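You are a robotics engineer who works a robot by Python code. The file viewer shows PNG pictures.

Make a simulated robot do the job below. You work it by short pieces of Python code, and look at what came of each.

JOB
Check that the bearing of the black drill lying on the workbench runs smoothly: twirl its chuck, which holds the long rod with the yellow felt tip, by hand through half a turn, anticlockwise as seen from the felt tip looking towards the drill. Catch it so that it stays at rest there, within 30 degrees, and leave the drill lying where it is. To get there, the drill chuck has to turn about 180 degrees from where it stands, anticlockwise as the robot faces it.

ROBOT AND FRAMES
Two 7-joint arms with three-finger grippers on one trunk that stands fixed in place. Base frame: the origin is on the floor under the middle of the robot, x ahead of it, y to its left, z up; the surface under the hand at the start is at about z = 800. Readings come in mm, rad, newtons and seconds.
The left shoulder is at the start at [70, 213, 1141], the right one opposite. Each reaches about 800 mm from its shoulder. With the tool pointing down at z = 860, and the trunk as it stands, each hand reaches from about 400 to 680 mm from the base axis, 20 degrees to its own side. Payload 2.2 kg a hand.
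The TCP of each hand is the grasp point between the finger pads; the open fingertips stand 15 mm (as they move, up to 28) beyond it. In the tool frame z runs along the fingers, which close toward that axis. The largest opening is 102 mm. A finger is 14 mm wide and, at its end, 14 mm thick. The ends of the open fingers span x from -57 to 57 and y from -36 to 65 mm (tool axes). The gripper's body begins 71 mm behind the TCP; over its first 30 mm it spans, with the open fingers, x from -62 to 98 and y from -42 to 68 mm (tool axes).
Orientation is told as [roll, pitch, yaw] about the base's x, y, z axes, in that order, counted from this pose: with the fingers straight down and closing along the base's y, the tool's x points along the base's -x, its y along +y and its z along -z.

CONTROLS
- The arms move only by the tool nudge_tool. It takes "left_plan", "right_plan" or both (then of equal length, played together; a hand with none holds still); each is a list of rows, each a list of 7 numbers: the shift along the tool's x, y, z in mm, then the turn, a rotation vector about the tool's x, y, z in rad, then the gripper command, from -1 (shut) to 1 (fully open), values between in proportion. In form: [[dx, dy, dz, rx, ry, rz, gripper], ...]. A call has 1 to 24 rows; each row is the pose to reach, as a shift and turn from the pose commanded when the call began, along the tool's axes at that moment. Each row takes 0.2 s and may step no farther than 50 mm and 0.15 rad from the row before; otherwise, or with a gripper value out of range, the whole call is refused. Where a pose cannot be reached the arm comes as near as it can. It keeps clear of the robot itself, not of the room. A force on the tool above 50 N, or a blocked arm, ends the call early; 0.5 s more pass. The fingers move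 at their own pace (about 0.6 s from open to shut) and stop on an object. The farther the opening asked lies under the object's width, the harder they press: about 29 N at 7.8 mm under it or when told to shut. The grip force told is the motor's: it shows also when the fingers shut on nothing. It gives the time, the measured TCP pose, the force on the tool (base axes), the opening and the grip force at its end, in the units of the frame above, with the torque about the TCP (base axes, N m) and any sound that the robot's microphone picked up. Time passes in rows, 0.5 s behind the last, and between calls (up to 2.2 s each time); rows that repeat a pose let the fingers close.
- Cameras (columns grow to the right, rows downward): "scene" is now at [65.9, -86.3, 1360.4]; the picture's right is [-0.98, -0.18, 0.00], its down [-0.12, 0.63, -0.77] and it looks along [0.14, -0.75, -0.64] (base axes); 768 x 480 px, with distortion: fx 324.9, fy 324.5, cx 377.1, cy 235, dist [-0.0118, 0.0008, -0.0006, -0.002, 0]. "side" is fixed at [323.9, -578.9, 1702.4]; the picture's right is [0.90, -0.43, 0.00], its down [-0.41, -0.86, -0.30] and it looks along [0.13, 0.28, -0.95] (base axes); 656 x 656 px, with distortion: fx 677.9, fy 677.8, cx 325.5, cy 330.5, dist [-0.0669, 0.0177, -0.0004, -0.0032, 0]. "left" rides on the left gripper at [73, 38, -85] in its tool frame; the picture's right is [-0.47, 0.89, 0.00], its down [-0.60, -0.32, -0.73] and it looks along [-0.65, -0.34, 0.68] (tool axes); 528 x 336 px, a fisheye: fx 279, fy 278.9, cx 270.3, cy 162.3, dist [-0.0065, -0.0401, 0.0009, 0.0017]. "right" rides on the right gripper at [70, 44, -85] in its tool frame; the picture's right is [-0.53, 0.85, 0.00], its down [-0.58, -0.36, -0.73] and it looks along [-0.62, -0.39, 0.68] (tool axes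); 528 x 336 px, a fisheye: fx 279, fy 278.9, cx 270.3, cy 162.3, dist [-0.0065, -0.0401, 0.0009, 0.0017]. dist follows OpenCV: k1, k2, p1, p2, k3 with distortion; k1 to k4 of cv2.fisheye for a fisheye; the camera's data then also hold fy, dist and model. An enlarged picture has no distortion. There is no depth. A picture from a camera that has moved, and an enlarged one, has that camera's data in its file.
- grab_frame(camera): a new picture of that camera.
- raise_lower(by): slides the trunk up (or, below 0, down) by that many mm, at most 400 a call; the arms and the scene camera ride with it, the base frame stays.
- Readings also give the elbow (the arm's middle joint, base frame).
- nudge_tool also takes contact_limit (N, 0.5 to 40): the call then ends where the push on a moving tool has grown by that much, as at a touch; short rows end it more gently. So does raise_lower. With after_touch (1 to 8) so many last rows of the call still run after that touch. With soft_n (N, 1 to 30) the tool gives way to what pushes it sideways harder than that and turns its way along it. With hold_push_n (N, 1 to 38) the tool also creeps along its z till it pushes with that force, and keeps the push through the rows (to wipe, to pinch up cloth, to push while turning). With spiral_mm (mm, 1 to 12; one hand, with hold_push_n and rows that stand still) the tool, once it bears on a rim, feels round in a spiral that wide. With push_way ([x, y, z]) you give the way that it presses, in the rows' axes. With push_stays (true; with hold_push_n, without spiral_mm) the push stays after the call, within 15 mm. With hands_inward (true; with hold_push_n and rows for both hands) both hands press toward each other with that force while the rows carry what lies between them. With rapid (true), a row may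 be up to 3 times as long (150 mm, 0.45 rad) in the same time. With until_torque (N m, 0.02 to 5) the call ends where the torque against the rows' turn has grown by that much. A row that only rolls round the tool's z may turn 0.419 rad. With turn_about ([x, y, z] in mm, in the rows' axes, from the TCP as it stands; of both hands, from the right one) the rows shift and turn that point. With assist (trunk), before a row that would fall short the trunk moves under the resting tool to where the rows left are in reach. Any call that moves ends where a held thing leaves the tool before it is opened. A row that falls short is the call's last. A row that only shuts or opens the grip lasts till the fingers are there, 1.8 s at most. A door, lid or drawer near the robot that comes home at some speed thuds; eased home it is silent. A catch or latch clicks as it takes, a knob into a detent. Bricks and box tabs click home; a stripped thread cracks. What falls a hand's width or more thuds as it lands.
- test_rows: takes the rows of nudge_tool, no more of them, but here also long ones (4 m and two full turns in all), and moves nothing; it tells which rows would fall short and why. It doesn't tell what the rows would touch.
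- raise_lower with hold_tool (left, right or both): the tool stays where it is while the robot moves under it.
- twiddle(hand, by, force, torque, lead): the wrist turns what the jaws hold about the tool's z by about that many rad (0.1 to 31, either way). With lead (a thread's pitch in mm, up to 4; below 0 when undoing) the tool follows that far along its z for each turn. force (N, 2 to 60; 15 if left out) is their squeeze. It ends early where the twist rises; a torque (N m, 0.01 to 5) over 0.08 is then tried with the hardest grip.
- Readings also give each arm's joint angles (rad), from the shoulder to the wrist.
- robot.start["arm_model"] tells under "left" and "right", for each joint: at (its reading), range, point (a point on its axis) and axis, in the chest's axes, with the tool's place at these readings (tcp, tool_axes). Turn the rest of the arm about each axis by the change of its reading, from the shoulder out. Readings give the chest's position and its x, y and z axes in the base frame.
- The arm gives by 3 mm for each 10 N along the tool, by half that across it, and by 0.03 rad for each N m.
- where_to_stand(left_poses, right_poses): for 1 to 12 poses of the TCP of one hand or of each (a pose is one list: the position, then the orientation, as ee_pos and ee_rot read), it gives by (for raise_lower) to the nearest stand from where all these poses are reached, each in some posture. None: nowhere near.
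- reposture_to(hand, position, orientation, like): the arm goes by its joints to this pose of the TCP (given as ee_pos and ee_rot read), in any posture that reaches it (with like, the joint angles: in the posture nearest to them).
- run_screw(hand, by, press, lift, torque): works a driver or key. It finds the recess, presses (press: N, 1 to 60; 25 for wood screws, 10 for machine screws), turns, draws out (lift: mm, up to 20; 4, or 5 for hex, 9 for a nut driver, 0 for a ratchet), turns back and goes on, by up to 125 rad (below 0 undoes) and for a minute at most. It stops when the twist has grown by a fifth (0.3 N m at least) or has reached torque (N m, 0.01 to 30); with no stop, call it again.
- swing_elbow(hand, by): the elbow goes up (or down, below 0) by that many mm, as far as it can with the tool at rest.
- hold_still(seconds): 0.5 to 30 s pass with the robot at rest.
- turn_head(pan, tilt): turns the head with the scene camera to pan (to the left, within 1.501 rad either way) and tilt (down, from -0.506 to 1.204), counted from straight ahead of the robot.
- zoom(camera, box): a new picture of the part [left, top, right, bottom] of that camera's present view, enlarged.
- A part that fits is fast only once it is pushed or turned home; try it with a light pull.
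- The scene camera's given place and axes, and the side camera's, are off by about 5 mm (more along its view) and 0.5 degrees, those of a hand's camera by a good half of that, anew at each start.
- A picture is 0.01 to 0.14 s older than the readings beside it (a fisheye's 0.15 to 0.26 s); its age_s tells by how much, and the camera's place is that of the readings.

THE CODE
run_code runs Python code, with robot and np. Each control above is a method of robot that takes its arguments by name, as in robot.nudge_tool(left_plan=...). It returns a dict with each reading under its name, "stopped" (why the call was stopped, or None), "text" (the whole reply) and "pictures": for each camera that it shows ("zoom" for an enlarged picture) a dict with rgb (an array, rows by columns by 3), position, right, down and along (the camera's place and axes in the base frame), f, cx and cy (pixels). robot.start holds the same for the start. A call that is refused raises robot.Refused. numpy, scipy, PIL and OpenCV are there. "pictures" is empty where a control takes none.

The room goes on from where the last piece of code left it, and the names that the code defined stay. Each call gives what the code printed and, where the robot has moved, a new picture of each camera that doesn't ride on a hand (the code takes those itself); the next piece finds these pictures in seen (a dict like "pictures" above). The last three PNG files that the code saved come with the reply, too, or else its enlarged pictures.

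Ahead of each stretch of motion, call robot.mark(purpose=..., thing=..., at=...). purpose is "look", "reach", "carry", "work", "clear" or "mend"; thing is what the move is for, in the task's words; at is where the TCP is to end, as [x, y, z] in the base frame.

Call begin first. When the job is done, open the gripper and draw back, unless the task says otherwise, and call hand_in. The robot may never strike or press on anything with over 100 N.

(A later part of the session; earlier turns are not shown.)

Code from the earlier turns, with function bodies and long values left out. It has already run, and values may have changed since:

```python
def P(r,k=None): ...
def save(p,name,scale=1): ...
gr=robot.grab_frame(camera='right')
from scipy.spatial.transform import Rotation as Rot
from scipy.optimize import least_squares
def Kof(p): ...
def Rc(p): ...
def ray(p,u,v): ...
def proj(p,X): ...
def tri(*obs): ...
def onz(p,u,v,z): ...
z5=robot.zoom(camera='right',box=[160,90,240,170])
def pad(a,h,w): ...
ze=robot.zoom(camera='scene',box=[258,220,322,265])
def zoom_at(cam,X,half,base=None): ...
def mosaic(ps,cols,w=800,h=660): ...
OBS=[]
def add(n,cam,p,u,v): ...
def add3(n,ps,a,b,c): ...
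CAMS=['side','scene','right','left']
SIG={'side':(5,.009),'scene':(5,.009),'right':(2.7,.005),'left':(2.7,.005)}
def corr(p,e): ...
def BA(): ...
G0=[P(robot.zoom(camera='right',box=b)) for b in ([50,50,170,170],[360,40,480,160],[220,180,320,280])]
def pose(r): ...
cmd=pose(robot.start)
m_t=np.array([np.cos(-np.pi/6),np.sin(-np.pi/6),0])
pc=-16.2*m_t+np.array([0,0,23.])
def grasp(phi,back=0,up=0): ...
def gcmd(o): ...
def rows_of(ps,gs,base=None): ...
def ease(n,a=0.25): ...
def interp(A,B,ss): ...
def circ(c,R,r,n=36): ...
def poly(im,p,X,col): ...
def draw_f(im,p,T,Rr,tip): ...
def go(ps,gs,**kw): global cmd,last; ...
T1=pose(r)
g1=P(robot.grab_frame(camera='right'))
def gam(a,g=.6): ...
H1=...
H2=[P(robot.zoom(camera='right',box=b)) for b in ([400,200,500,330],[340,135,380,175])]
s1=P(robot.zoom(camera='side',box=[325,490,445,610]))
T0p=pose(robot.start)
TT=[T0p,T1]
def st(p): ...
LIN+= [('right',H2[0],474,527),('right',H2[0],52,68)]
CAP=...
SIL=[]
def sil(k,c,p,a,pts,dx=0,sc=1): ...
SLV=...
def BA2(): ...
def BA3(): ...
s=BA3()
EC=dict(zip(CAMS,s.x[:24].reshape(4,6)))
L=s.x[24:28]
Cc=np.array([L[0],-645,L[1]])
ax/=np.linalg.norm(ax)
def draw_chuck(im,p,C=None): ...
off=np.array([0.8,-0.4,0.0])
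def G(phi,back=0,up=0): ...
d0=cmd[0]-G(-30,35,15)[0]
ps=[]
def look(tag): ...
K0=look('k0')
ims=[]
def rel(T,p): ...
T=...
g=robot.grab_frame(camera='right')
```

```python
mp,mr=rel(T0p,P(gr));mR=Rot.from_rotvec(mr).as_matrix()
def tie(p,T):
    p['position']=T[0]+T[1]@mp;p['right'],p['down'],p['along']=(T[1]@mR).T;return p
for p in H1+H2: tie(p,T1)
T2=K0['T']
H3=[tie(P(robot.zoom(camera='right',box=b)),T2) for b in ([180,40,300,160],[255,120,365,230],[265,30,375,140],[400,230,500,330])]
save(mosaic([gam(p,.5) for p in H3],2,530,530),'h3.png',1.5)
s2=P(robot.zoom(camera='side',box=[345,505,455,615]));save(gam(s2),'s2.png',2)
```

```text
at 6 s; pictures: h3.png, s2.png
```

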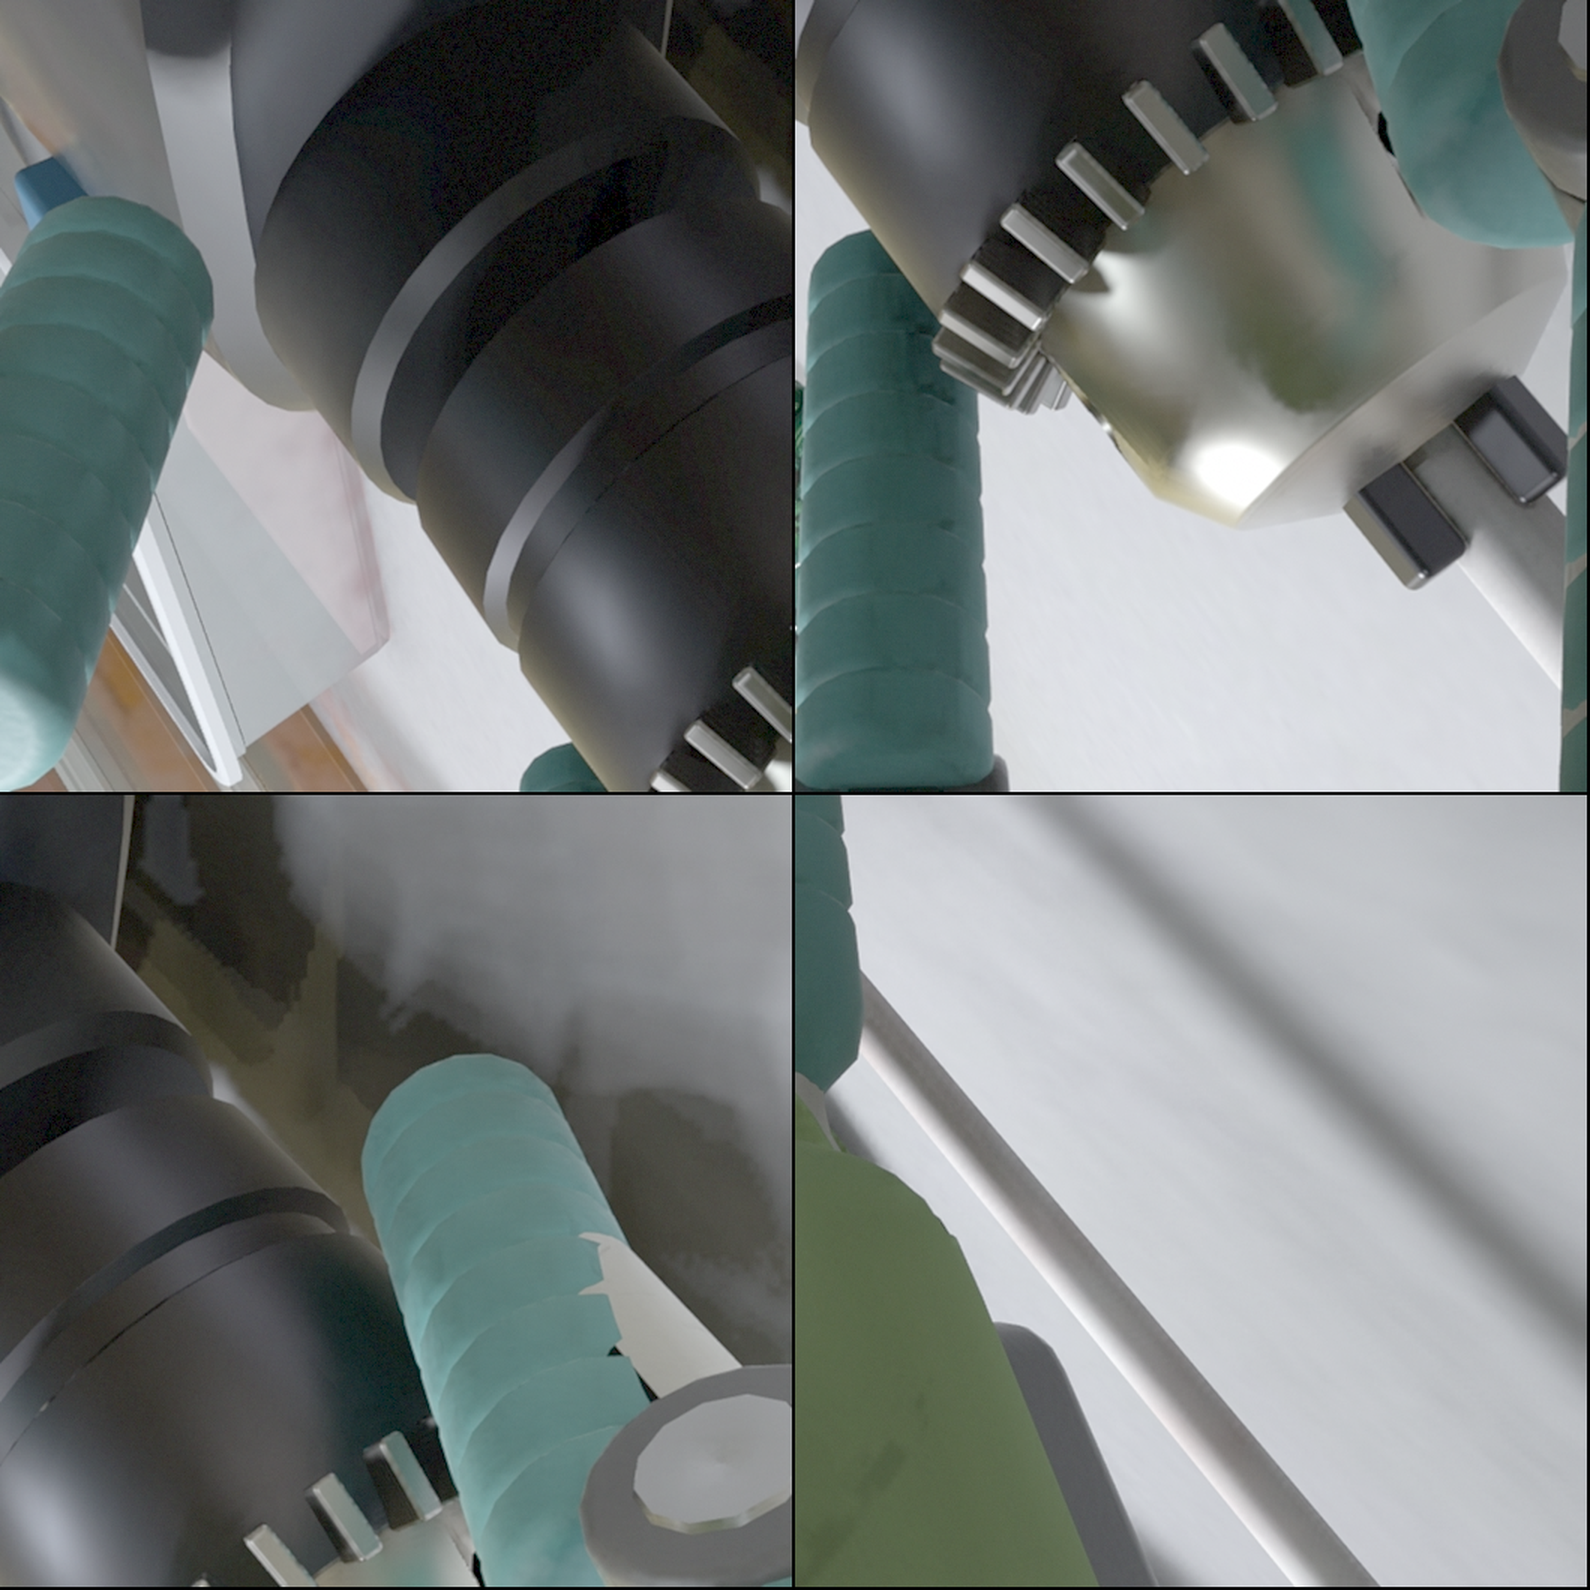

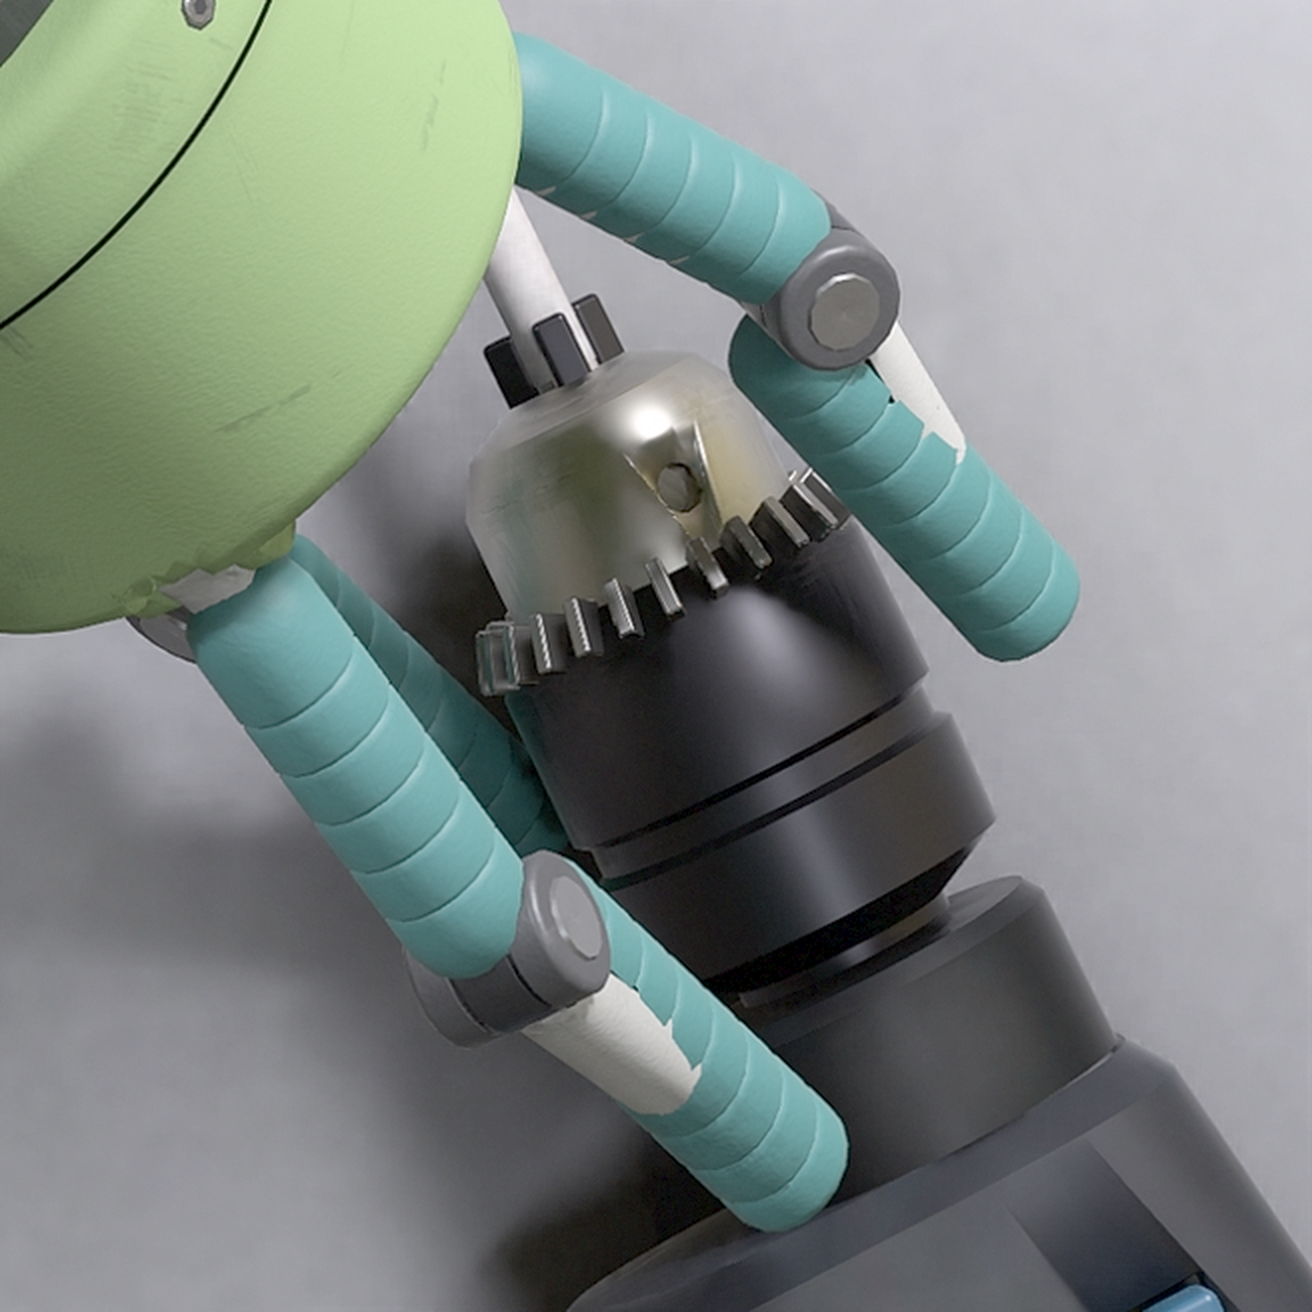

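```python
TT=[T0p,T1,T2]
def st(p): return 2 if any(p is q for q in H3+[s2]) else 1 if any(p is q for q in H1+H2+[s1]) else 0
def h3(i,u,v): return ('right',H3[i],u/1.5-530*(i%2),v/1.5-530*(i//2))
SLV+=[h3(0,460,583),h3(0,560,723),h3(1,850,200),h3(1,915,288),h3(2,290,1162)]
LIN+=[h3(3,880,1035),h3(3,1337,1586)]
add('jaw',*h3(1,1413,581))
CAP+=[(2,'side',s2,844/2,311/2,210,1),(2,'side',s2,578/2,918/2,-30,-1),(2,*h3(2,718,1460),90,-1)]
sil(2,'side',s2,210,[(790,457),(920,601),(1020,503),(1025,657),(1064,633)],0,2)
sil(2,'side',s2,-30,[(690,1170),(765,1042),(660,944),(795,1229),(838,1190)],0,2)
def BA4():
    names=sorted(set(o[0] for o in OBS if o[0]!='tub'));ob=[o for o in OBS if o[0]!='tub']
    X0=[tri(*[o[2:] for o in ob if o[0]==n])[0] for n in names]
    def pk(c,p,u,v): return (CAMS.index(c),st(p),p['position'],Rc(p),Rc(p)@ray(p,u,v)[1],p['f'])
    a1=[(names.index(n),pk(c,p,u,v)) for n,c,p,u,v in ob];a2=[pk(*l) for l in LIN];a3=[pk(*l) for l in SLV]
    a4=[(k,pk(c,p,u,v),np.radians(a),sg) for k,c,p,u,v,a,sg in CAP];a5=[(k,pk(c,p,u,v),np.radians(a)) for k,c,p,u,v,a in SIL]
    tt=np.linspace(-40,40,401)
    def res(x):
        E=x[:24].reshape(4,6);L=x[24:28];PE=x[28:46].reshape(3,6);FR=x[[46,47,47]];FZ=x[[48,49,49]];dr,dz,w,rs,rp=x[50:55];X=x[55:].reshape(-1,3);r=[]
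        Rs=[Rot.from_rotvec(e[3:]).as_matrix() for e in E];RP=[Rot.from_rotvec(e[3:]).as_matrix() for e in PE]
        for i,c in enumerate(CAMS): r+=list(E[i,:3]/SIG[c][0]/np.array([.7,.7,1.3]))+list(E[i,3:]/SIG[c][1]/.7)
        for e in PE: r+=list(e[:3]/.7)+list(e[3:]/.002)
        r+=[(rp-7)/.3,(FZ[0]-15)/1.]
        def ry(q):
            c,k,o,R,d,f=q;o=o+R.T@E[c,:3];d=R.T@Rs[c]@d
            if c==2: o=TT[k][0]+PE[k,:3]+RP[k]@(o-TT[k][0]);d=RP[k]@d
            return o,d,f
        def tool(k,o,d):
            R=RP[k]@TT[k][1];return R.T@(o-TT[k][0]-PE[k,:3]),R.T@d
        for i,q in a1:
            o,d,f=ry(q);v=X[i]-o;r+=list(np.cross(v/np.linalg.norm(v),d)*min(f/2,np.linalg.norm(v)/.3))
        A=np.array([L[0],-645,L[1]]);B=np.array([L[2],-400,L[3]])
        for lst,rad in ((a2,0),(a3,rs)):
            for q in lst:
                o,d,f=ry(q);n=np.cross(B-A,d);n/=np.linalg.norm(n);e=n@(A-o)
                r.append(((abs(e)-rad) if rad else e)/.3)
        for k,q,a,sg in a4:
            o,d,f=ry(q);o,d=tool(k,o,d);c=np.array([np.cos(a),np.sin(a),0])*(FR[k]+dr)+sg*w*np.array([-np.sin(a),np.cos(a),0])+[0,0,FZ[k]-dz]
            r+=list(np.cross(c-o,d)/.3)
        for k,q,a in a5:
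            o,d,f=ry(q);o,d=tool(k,o,d);c=np.array([np.cos(a)*FR[k],np.sin(a)*FR[k],FZ[k]])
            t0=(c-[0,0,15]-o)@d;Q=(o+np.outer(t0+tt,d)-c);rr=2.
            u=np.hypot(Q[:,0],Q[:,1])-(rp-rr);v=Q[:,2]+rr
            sd=np.hypot(np.maximum(u,0),np.maximum(v,0))+np.minimum(np.maximum(u,v),0)-rr
            r.append(sd.min()/.3)
        return np.array(r)
    s=least_squares(res,np.r_[np.zeros(24),409,828,409,828,np.zeros(18),58,37,15,26,8,50,9,21,7,np.ravel(X0)],x_scale='jac',loss='soft_l1')
    sd=np.sqrt(np.diag(np.linalg.inv(s.jac.T@s.jac)))
    print('cost',s.cost,len(s.fun));print(s.x[:24].reshape(4,6));print('axis',s.x[24:28],sd[24:28]);print('pose err',s.x[28:46].reshape(3,6));print('finger',s.x[46:55],sd[46:55])
    for n,X in zip(names,s.x[55:].reshape(-1,3)):print(n,X)
    print(np.abs(s.fun).max())
    return s
s=BA4();EC=dict(zip(CAMS,s.x[:24].reshape(4,6)))
```

```text
cost 50.927108437964776 296
[[ 2.404 -1.32   0.65   0.001  0.003  0.002]
 [-3.653  4.91  10.844  0.015 -0.001 -0.003]
 [ 1.461  2.011  2.145 -0.002  0.005  0.005]
 [ 0.657 -0.149 -0.32   0.     0.001  0.   ]]
axis [409.283 827.672 410.182 826.434] [0.649 0.903 0.733 1.159]
pose err [[-0.083 -0.165  0.1   -0.001 -0.     0.001]
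 [-0.492  0.802 -0.428  0.005 -0.    -0.001]
 [ 0.303 -0.731  0.475  0.     0.     0.001]]
finger [58.338 37.136 14.848 25.905  7.043 50.003  8.22  20.63   6.856] [0.274 0.159 0.835 0.873 0.142 0.342 0.266 0.134 0.072]
D1 [ 416.574 -180.736  800.671]
D2 [ 437.609 -188.919  800.631]
D3 [ 473.883 -180.953  800.84 ]
D4 [ 429.889 -152.777  800.575]
D5 [ 434.134 -137.032  800.561]
cup [ 571.855 -529.547  835.075]
hair [ 398.01  -352.893  823.256]
jaw [ 409.245 -599.912  834.557]
lab [ 410.44  -753.034  855.373]
neck [ 451.769 -372.085  811.799]
screw [ 423.235 -760.427  855.757]
sw [ 419.23  -713.643  858.741]
2.445291611432635
at 6 s; pictures: none, as the robot has not moved
```

```python
L=s.x[24:28];Cc=np.array([L[0],-645,L[1]]);ax=np.array([L[2]-L[0],245,L[3]-L[1]]);ax/=np.linalg.norm(ax)
pc=-15.9*m_t+np.array([0,0,23.]);off=np.array([-0.5,0.,0.2])
robot.mark(purpose='work',thing='drill chuck',at=[float(v) for v in G(30)[0]])
r=go([G(-30)]*2,45.5)
K1=look('k1');T=K1['T'];print('pinch centre',T[0]+T[1]@pc,'vs',Cc)
```

```text
stopped None t 7.3 pos [ 399.2 -637.9  850.4] err [ 3.871 -0.466 -0.786] rot err [-0.003  0.003 -0.001]
 F [2.5, 1.1, 0.0] M [0.03, -0.04, 0.03] open 47.6 grip 14.4 q [-0.356, 1.456, -0.138, 1.801, 0.264, -1.234, -0.08] elbow [83.3, -511.8, 1094.9]
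pinch centre [ 412.577 -645.558  827.072] vs [ 409.283 -645.     827.672]
at 7 s; pictures: scene, side, k1.png
```

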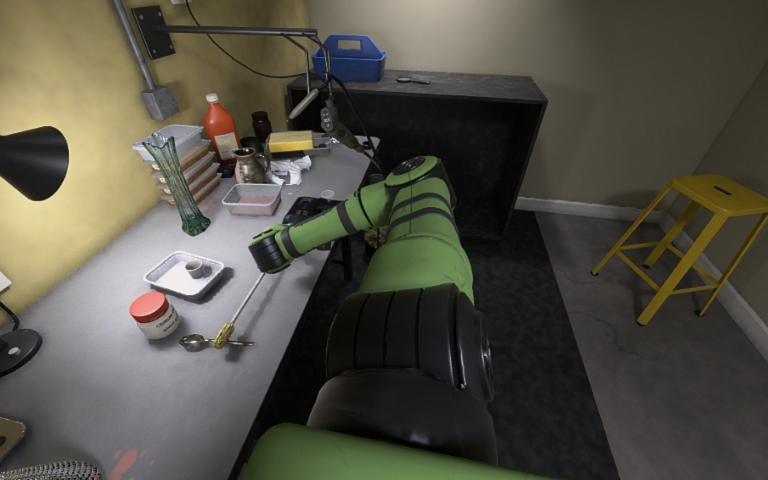

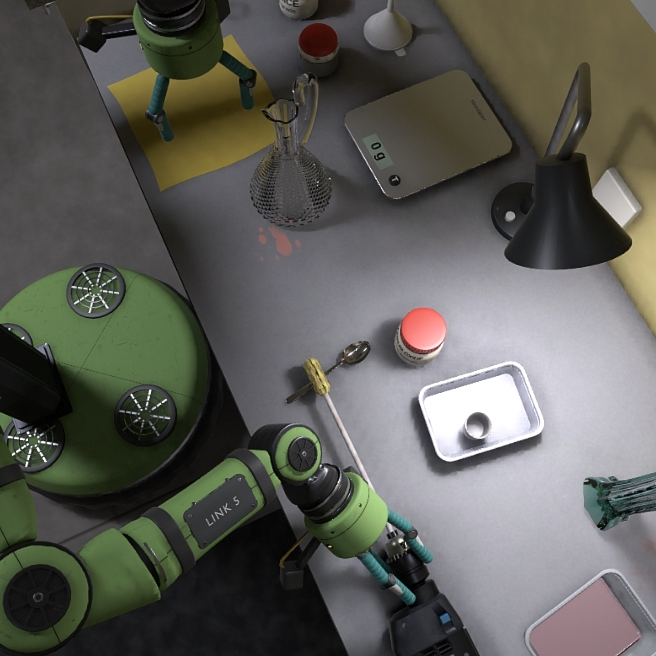

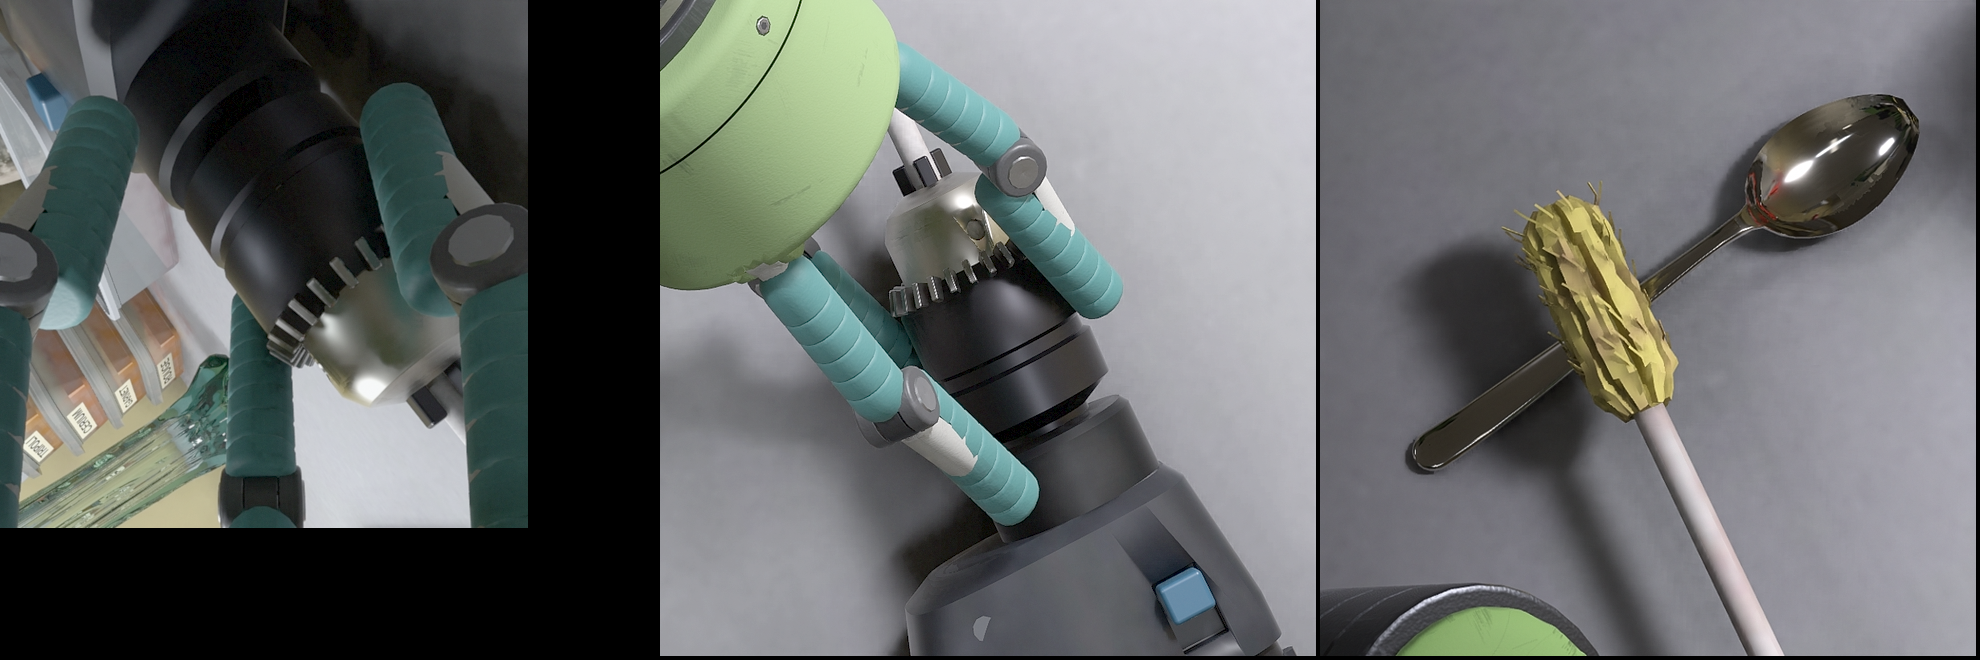

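```python
print(K0['g']['position'],K1['g']['position'])
r=go([G(-30+60*s_) for s_ in ease(10,.25)],45.5)
K2=look('k2');T=K2['T'];print('pinch centre',T[0]+T[1]@pc,'vs',Cc)
```

```text
[ 295.5 -597.5  887. ] [ 292.2 -597.3  886.9]
stopped None t 9.7 pos [ 423.  -638.1  850.5] err [ 0.707 -0.567 -0.686] rot err [-0.002 -0.003  0.004]
 F [0.6, -0.5, -2.6] M [0.08, -0.11, 0.08] open 47.6 grip 14.1 q [0.712, 0.925, -0.686, 1.11, 0.159, -1.831, -1.391] elbow [211.9, -442.1, 1005.1]
pinch centre [ 409.592 -645.668  827.16 ] vs [ 409.283 -645.     827.672]
at 10 s; pictures: scene, side, k2.png
```

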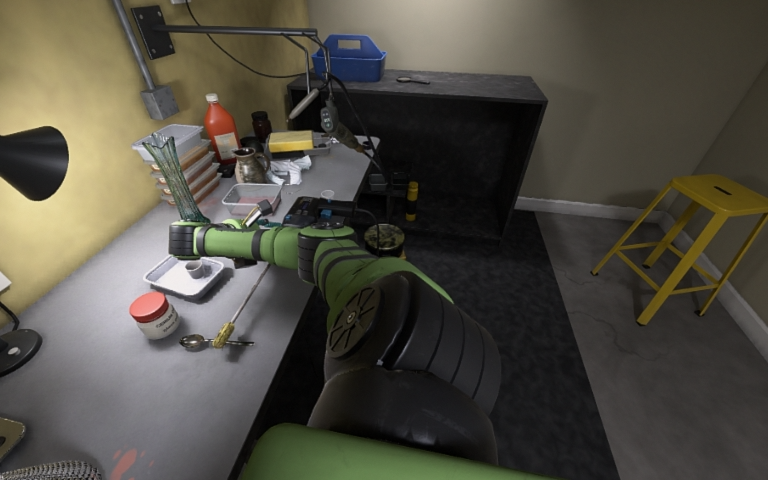

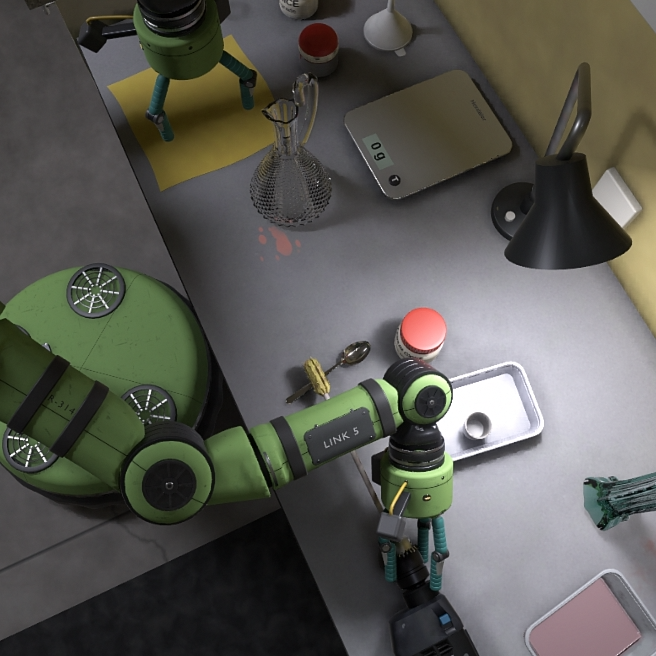

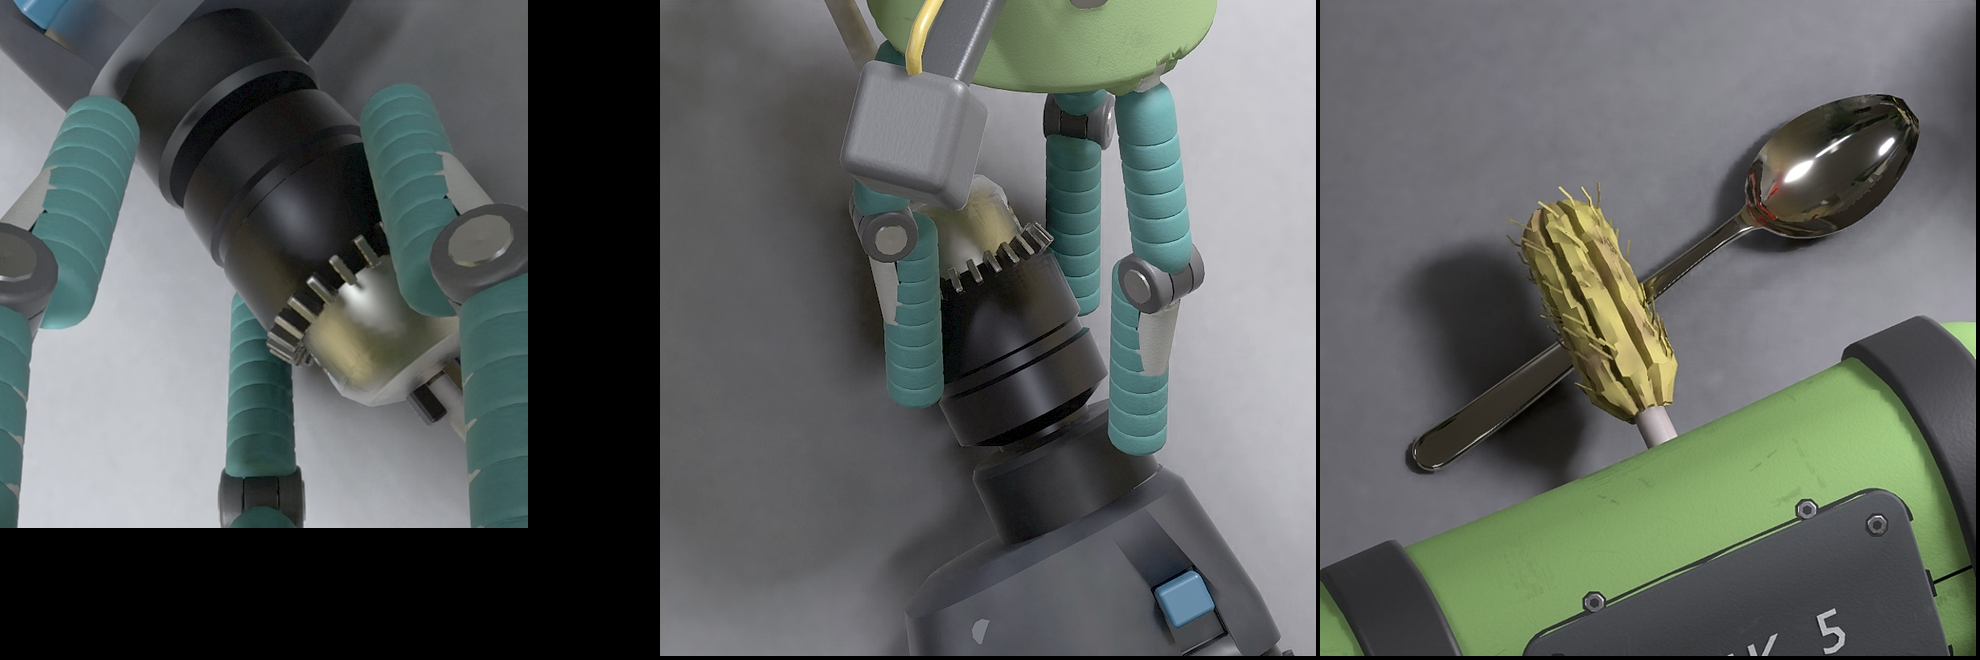

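```python
robot.mark(purpose='reach',thing='drill chuck',at=[float(v) for v in G(-30)[0]])
ps=[G(30)]+[G(30-60*s_) for s_ in ease(10,.25)]
r=go(ps,58)
K3=look('k3');T=K3['T'];print('pinch centre',T[0]+T[1]@pc,'vs',Cc)
```

```text
stopped None t 12.8 pos [ 395.1 -636.4  851.4] err [-0.229  1.034  0.214] rot err [ 0.001 -0.002  0.001]
 F [0.1, 0.4, 0.0] M [-0.03, 0.04, -0.02] open 55.6 grip 0.0 q [-0.38, 1.473, -0.129, 1.806, 0.271, -1.227, -0.056] elbow [85.0, -513.4, 1101.1]
pinch centre [ 408.61  -643.922  828.104] vs [ 409.283 -645.     827.672]
at 13 s; pictures: scene, side, k3.png
```

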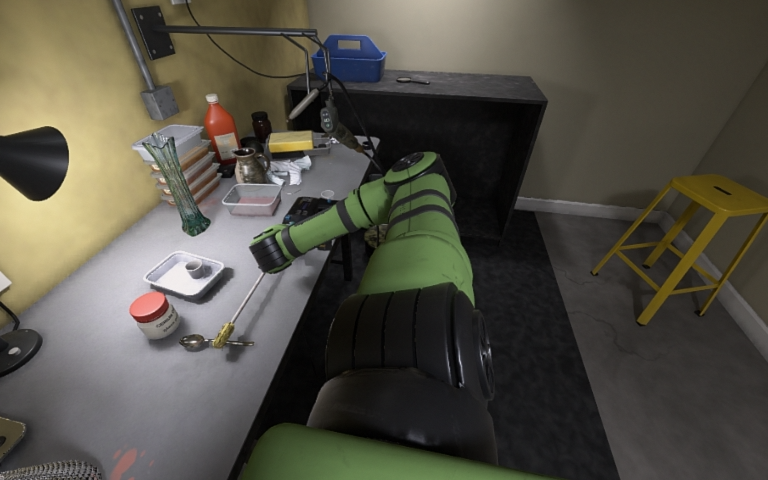

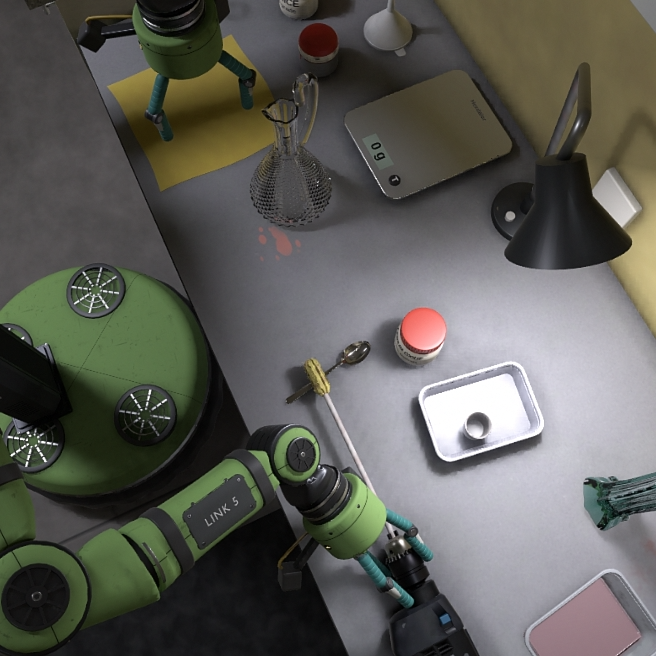

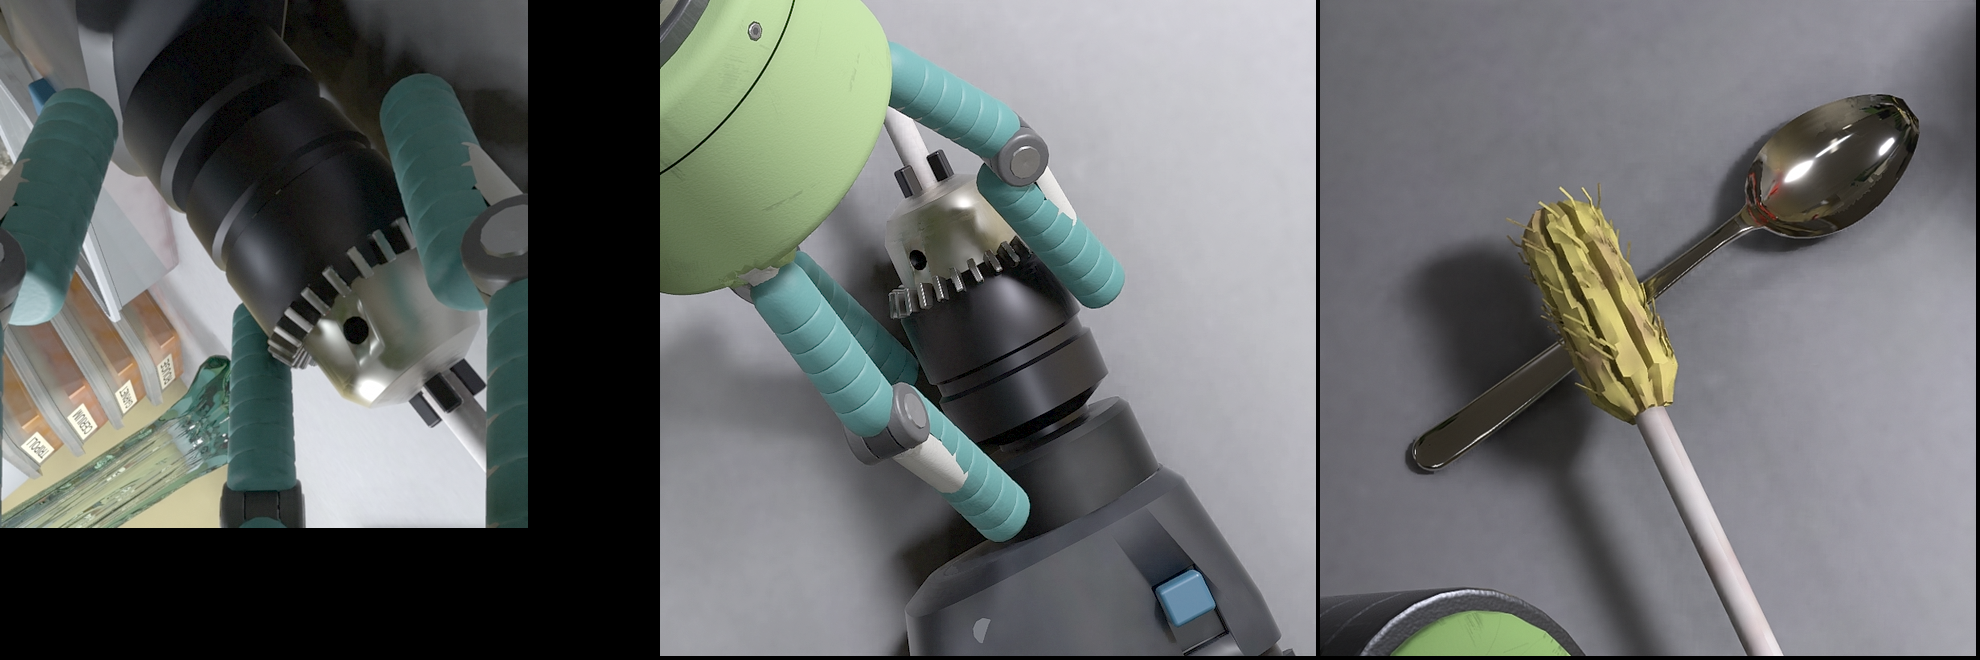

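```python
off=np.array([0.2,-0.1,0.2])
robot.mark(purpose='work',thing='drill chuck',at=[float(v) for v in G(30)[0]])
r=go([G(-30)]*2+[G(-30+60*s_) for s_ in ease(10,.25)],45.5)
K4=look('k4')
if not r['stopped'] and np.linalg.norm(r['right_contact_force'])<12 and r['right_gripper_force']>5:
    robot.mark(purpose='reach',thing='drill chuck',at=[float(v) for v in G(-30)[0]])
    r=go([G(30)]+[G(30-60*s_) for s_ in ease(10,.25)],58)
    K5=look('k5')
```

```text
stopped None t 16.1 pos [ 423.  -637.8  849.9] err [ 0.007 -0.167 -1.286] rot err [-0.     0.001 -0.002]
 F [-1.8, 1.5, -3.8] M [0.02, -0.03, -0.07] open 47.9 grip 16.7 q [0.723, 0.916, -0.689, 1.094, 0.155, -1.831, -1.396] elbow [218.7, -442.8, 1007.6]
stopped None t 20.0 pos [ 397.2 -637.6  851.5] err [ 1.171 -0.066  0.314] rot err [-0.001  0.003  0.003]
 F [0.5, -0.4, 0.5] M [-0.02, -0.03, -0.01] open 56.3 grip 0.1 q [-0.372, 1.468, -0.127, 1.803, 0.271, -1.23, -0.073] elbow [82.5, -514.0, 1101.3]
at 20 s; pictures: scene, side, k4.png, k5.png
```

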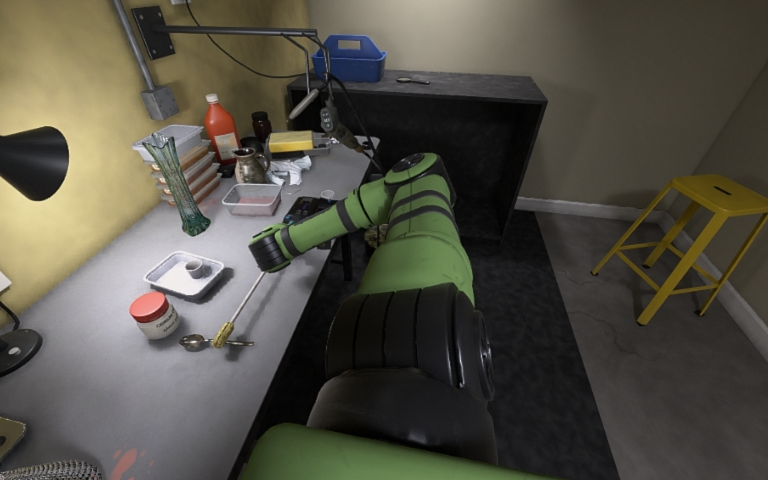

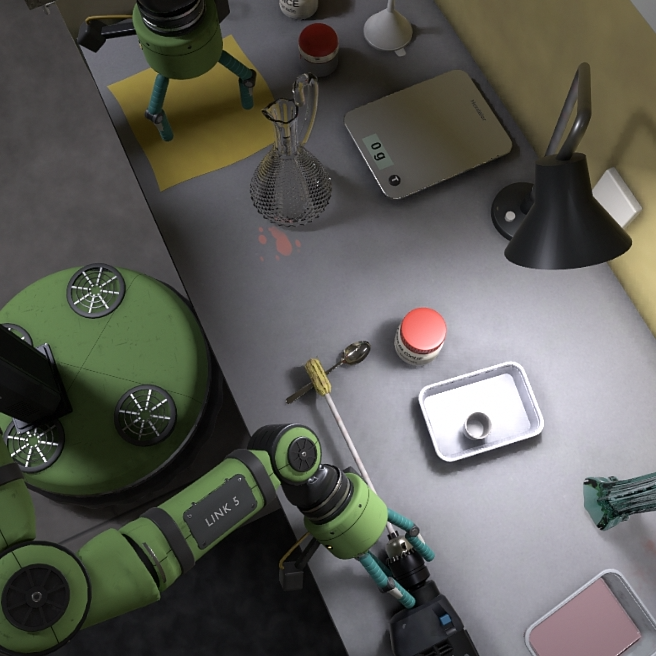

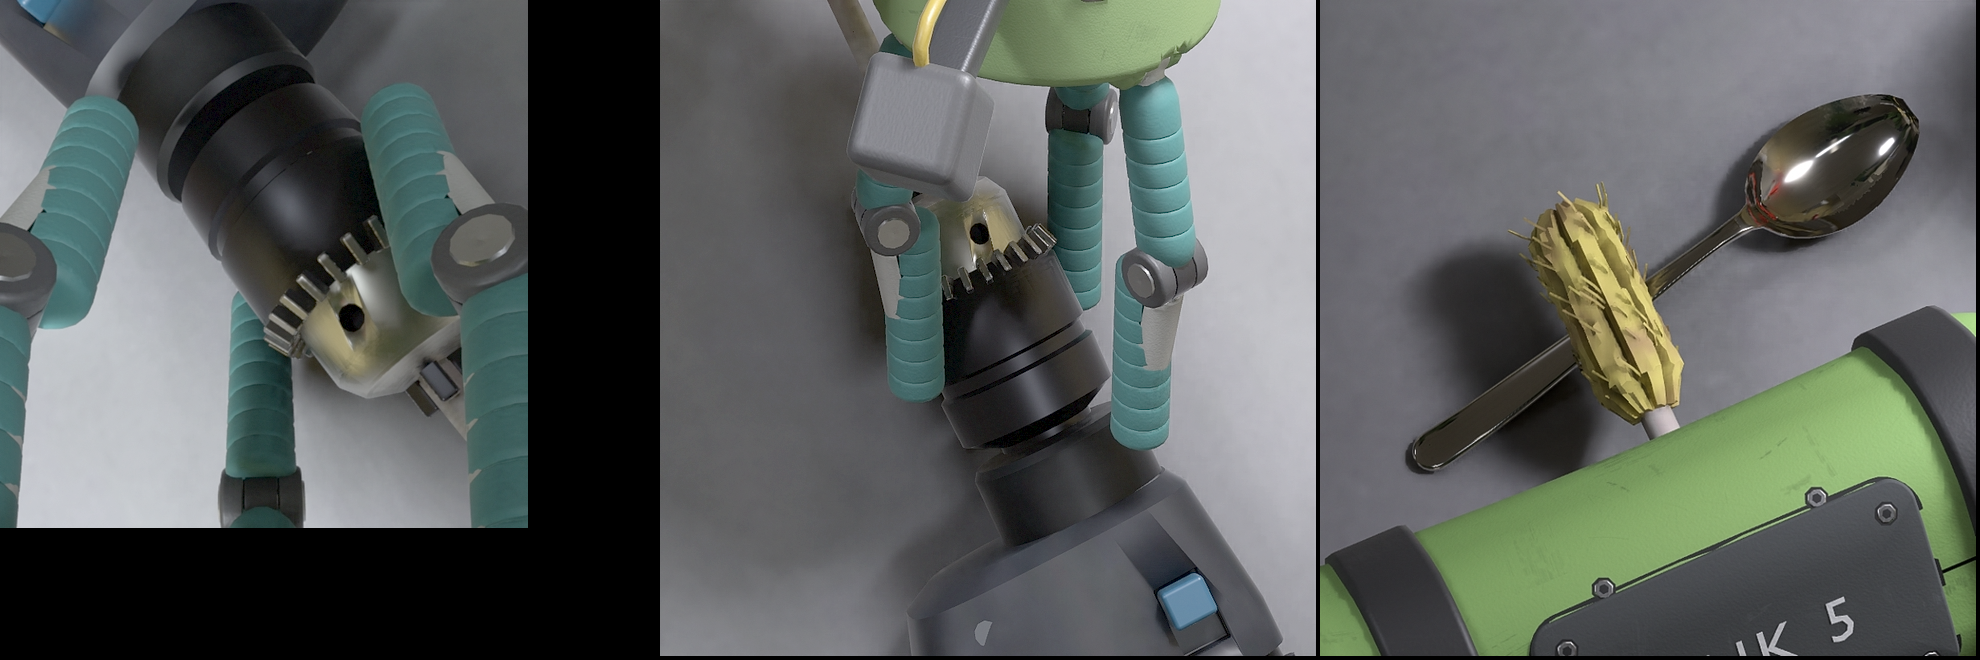

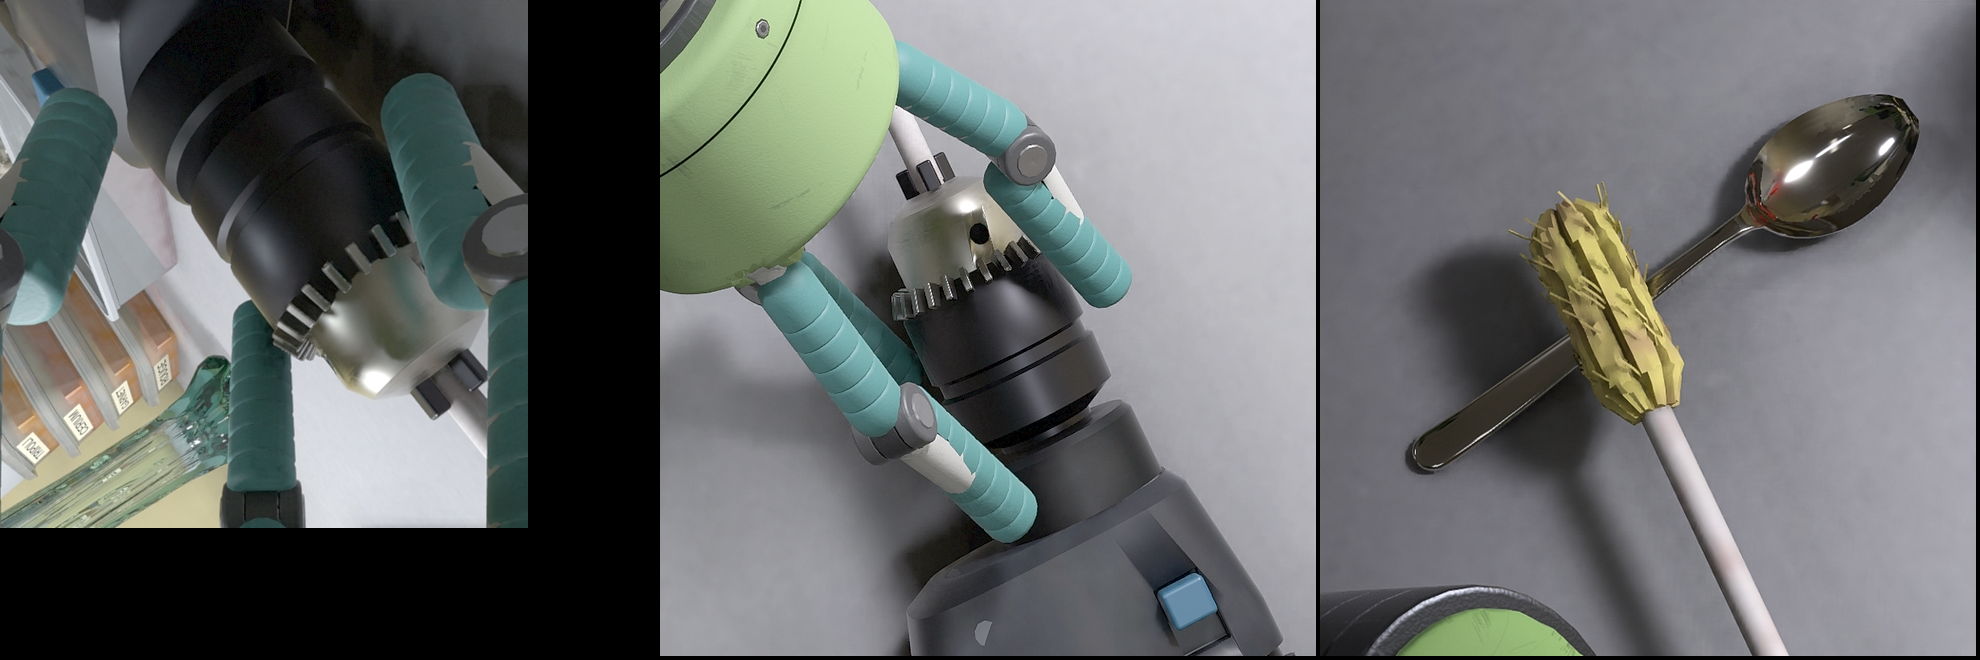

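```python
off=np.array([0.2,-0.9,0.2])
robot.mark(purpose='work',thing='drill chuck',at=[float(v) for v in G(28)[0]])
r=go([G(-30)]*2+[G(-30+58*s_) for s_ in ease(10,.25)],45.5)
K6=look('k6')
end=G(28,75,75)
print(end[0],robot.test_rows(right_plan=rows_of(interp(cmd,end,ease(8,.4)),[0.2]*8))['text'])
```

```text
stopped None t 23.1 pos [ 423.2 -638.1  852.5] err [1.031 0.328 0.858] rot err [0.001 0.002 0.003]
 F [0.9, -1.2, 2.8] M [0.04, -0.03, 0.23] open 47.4 grip 14.5 q [0.702, 0.937, -0.67, 1.133, 0.168, -1.822, -1.374] elbow [212.2, -447.0, 1007.6]
[ 480.225 -580.638  960.138] every row is in reach
at 23 s; pictures: scene, side, k6.png
```

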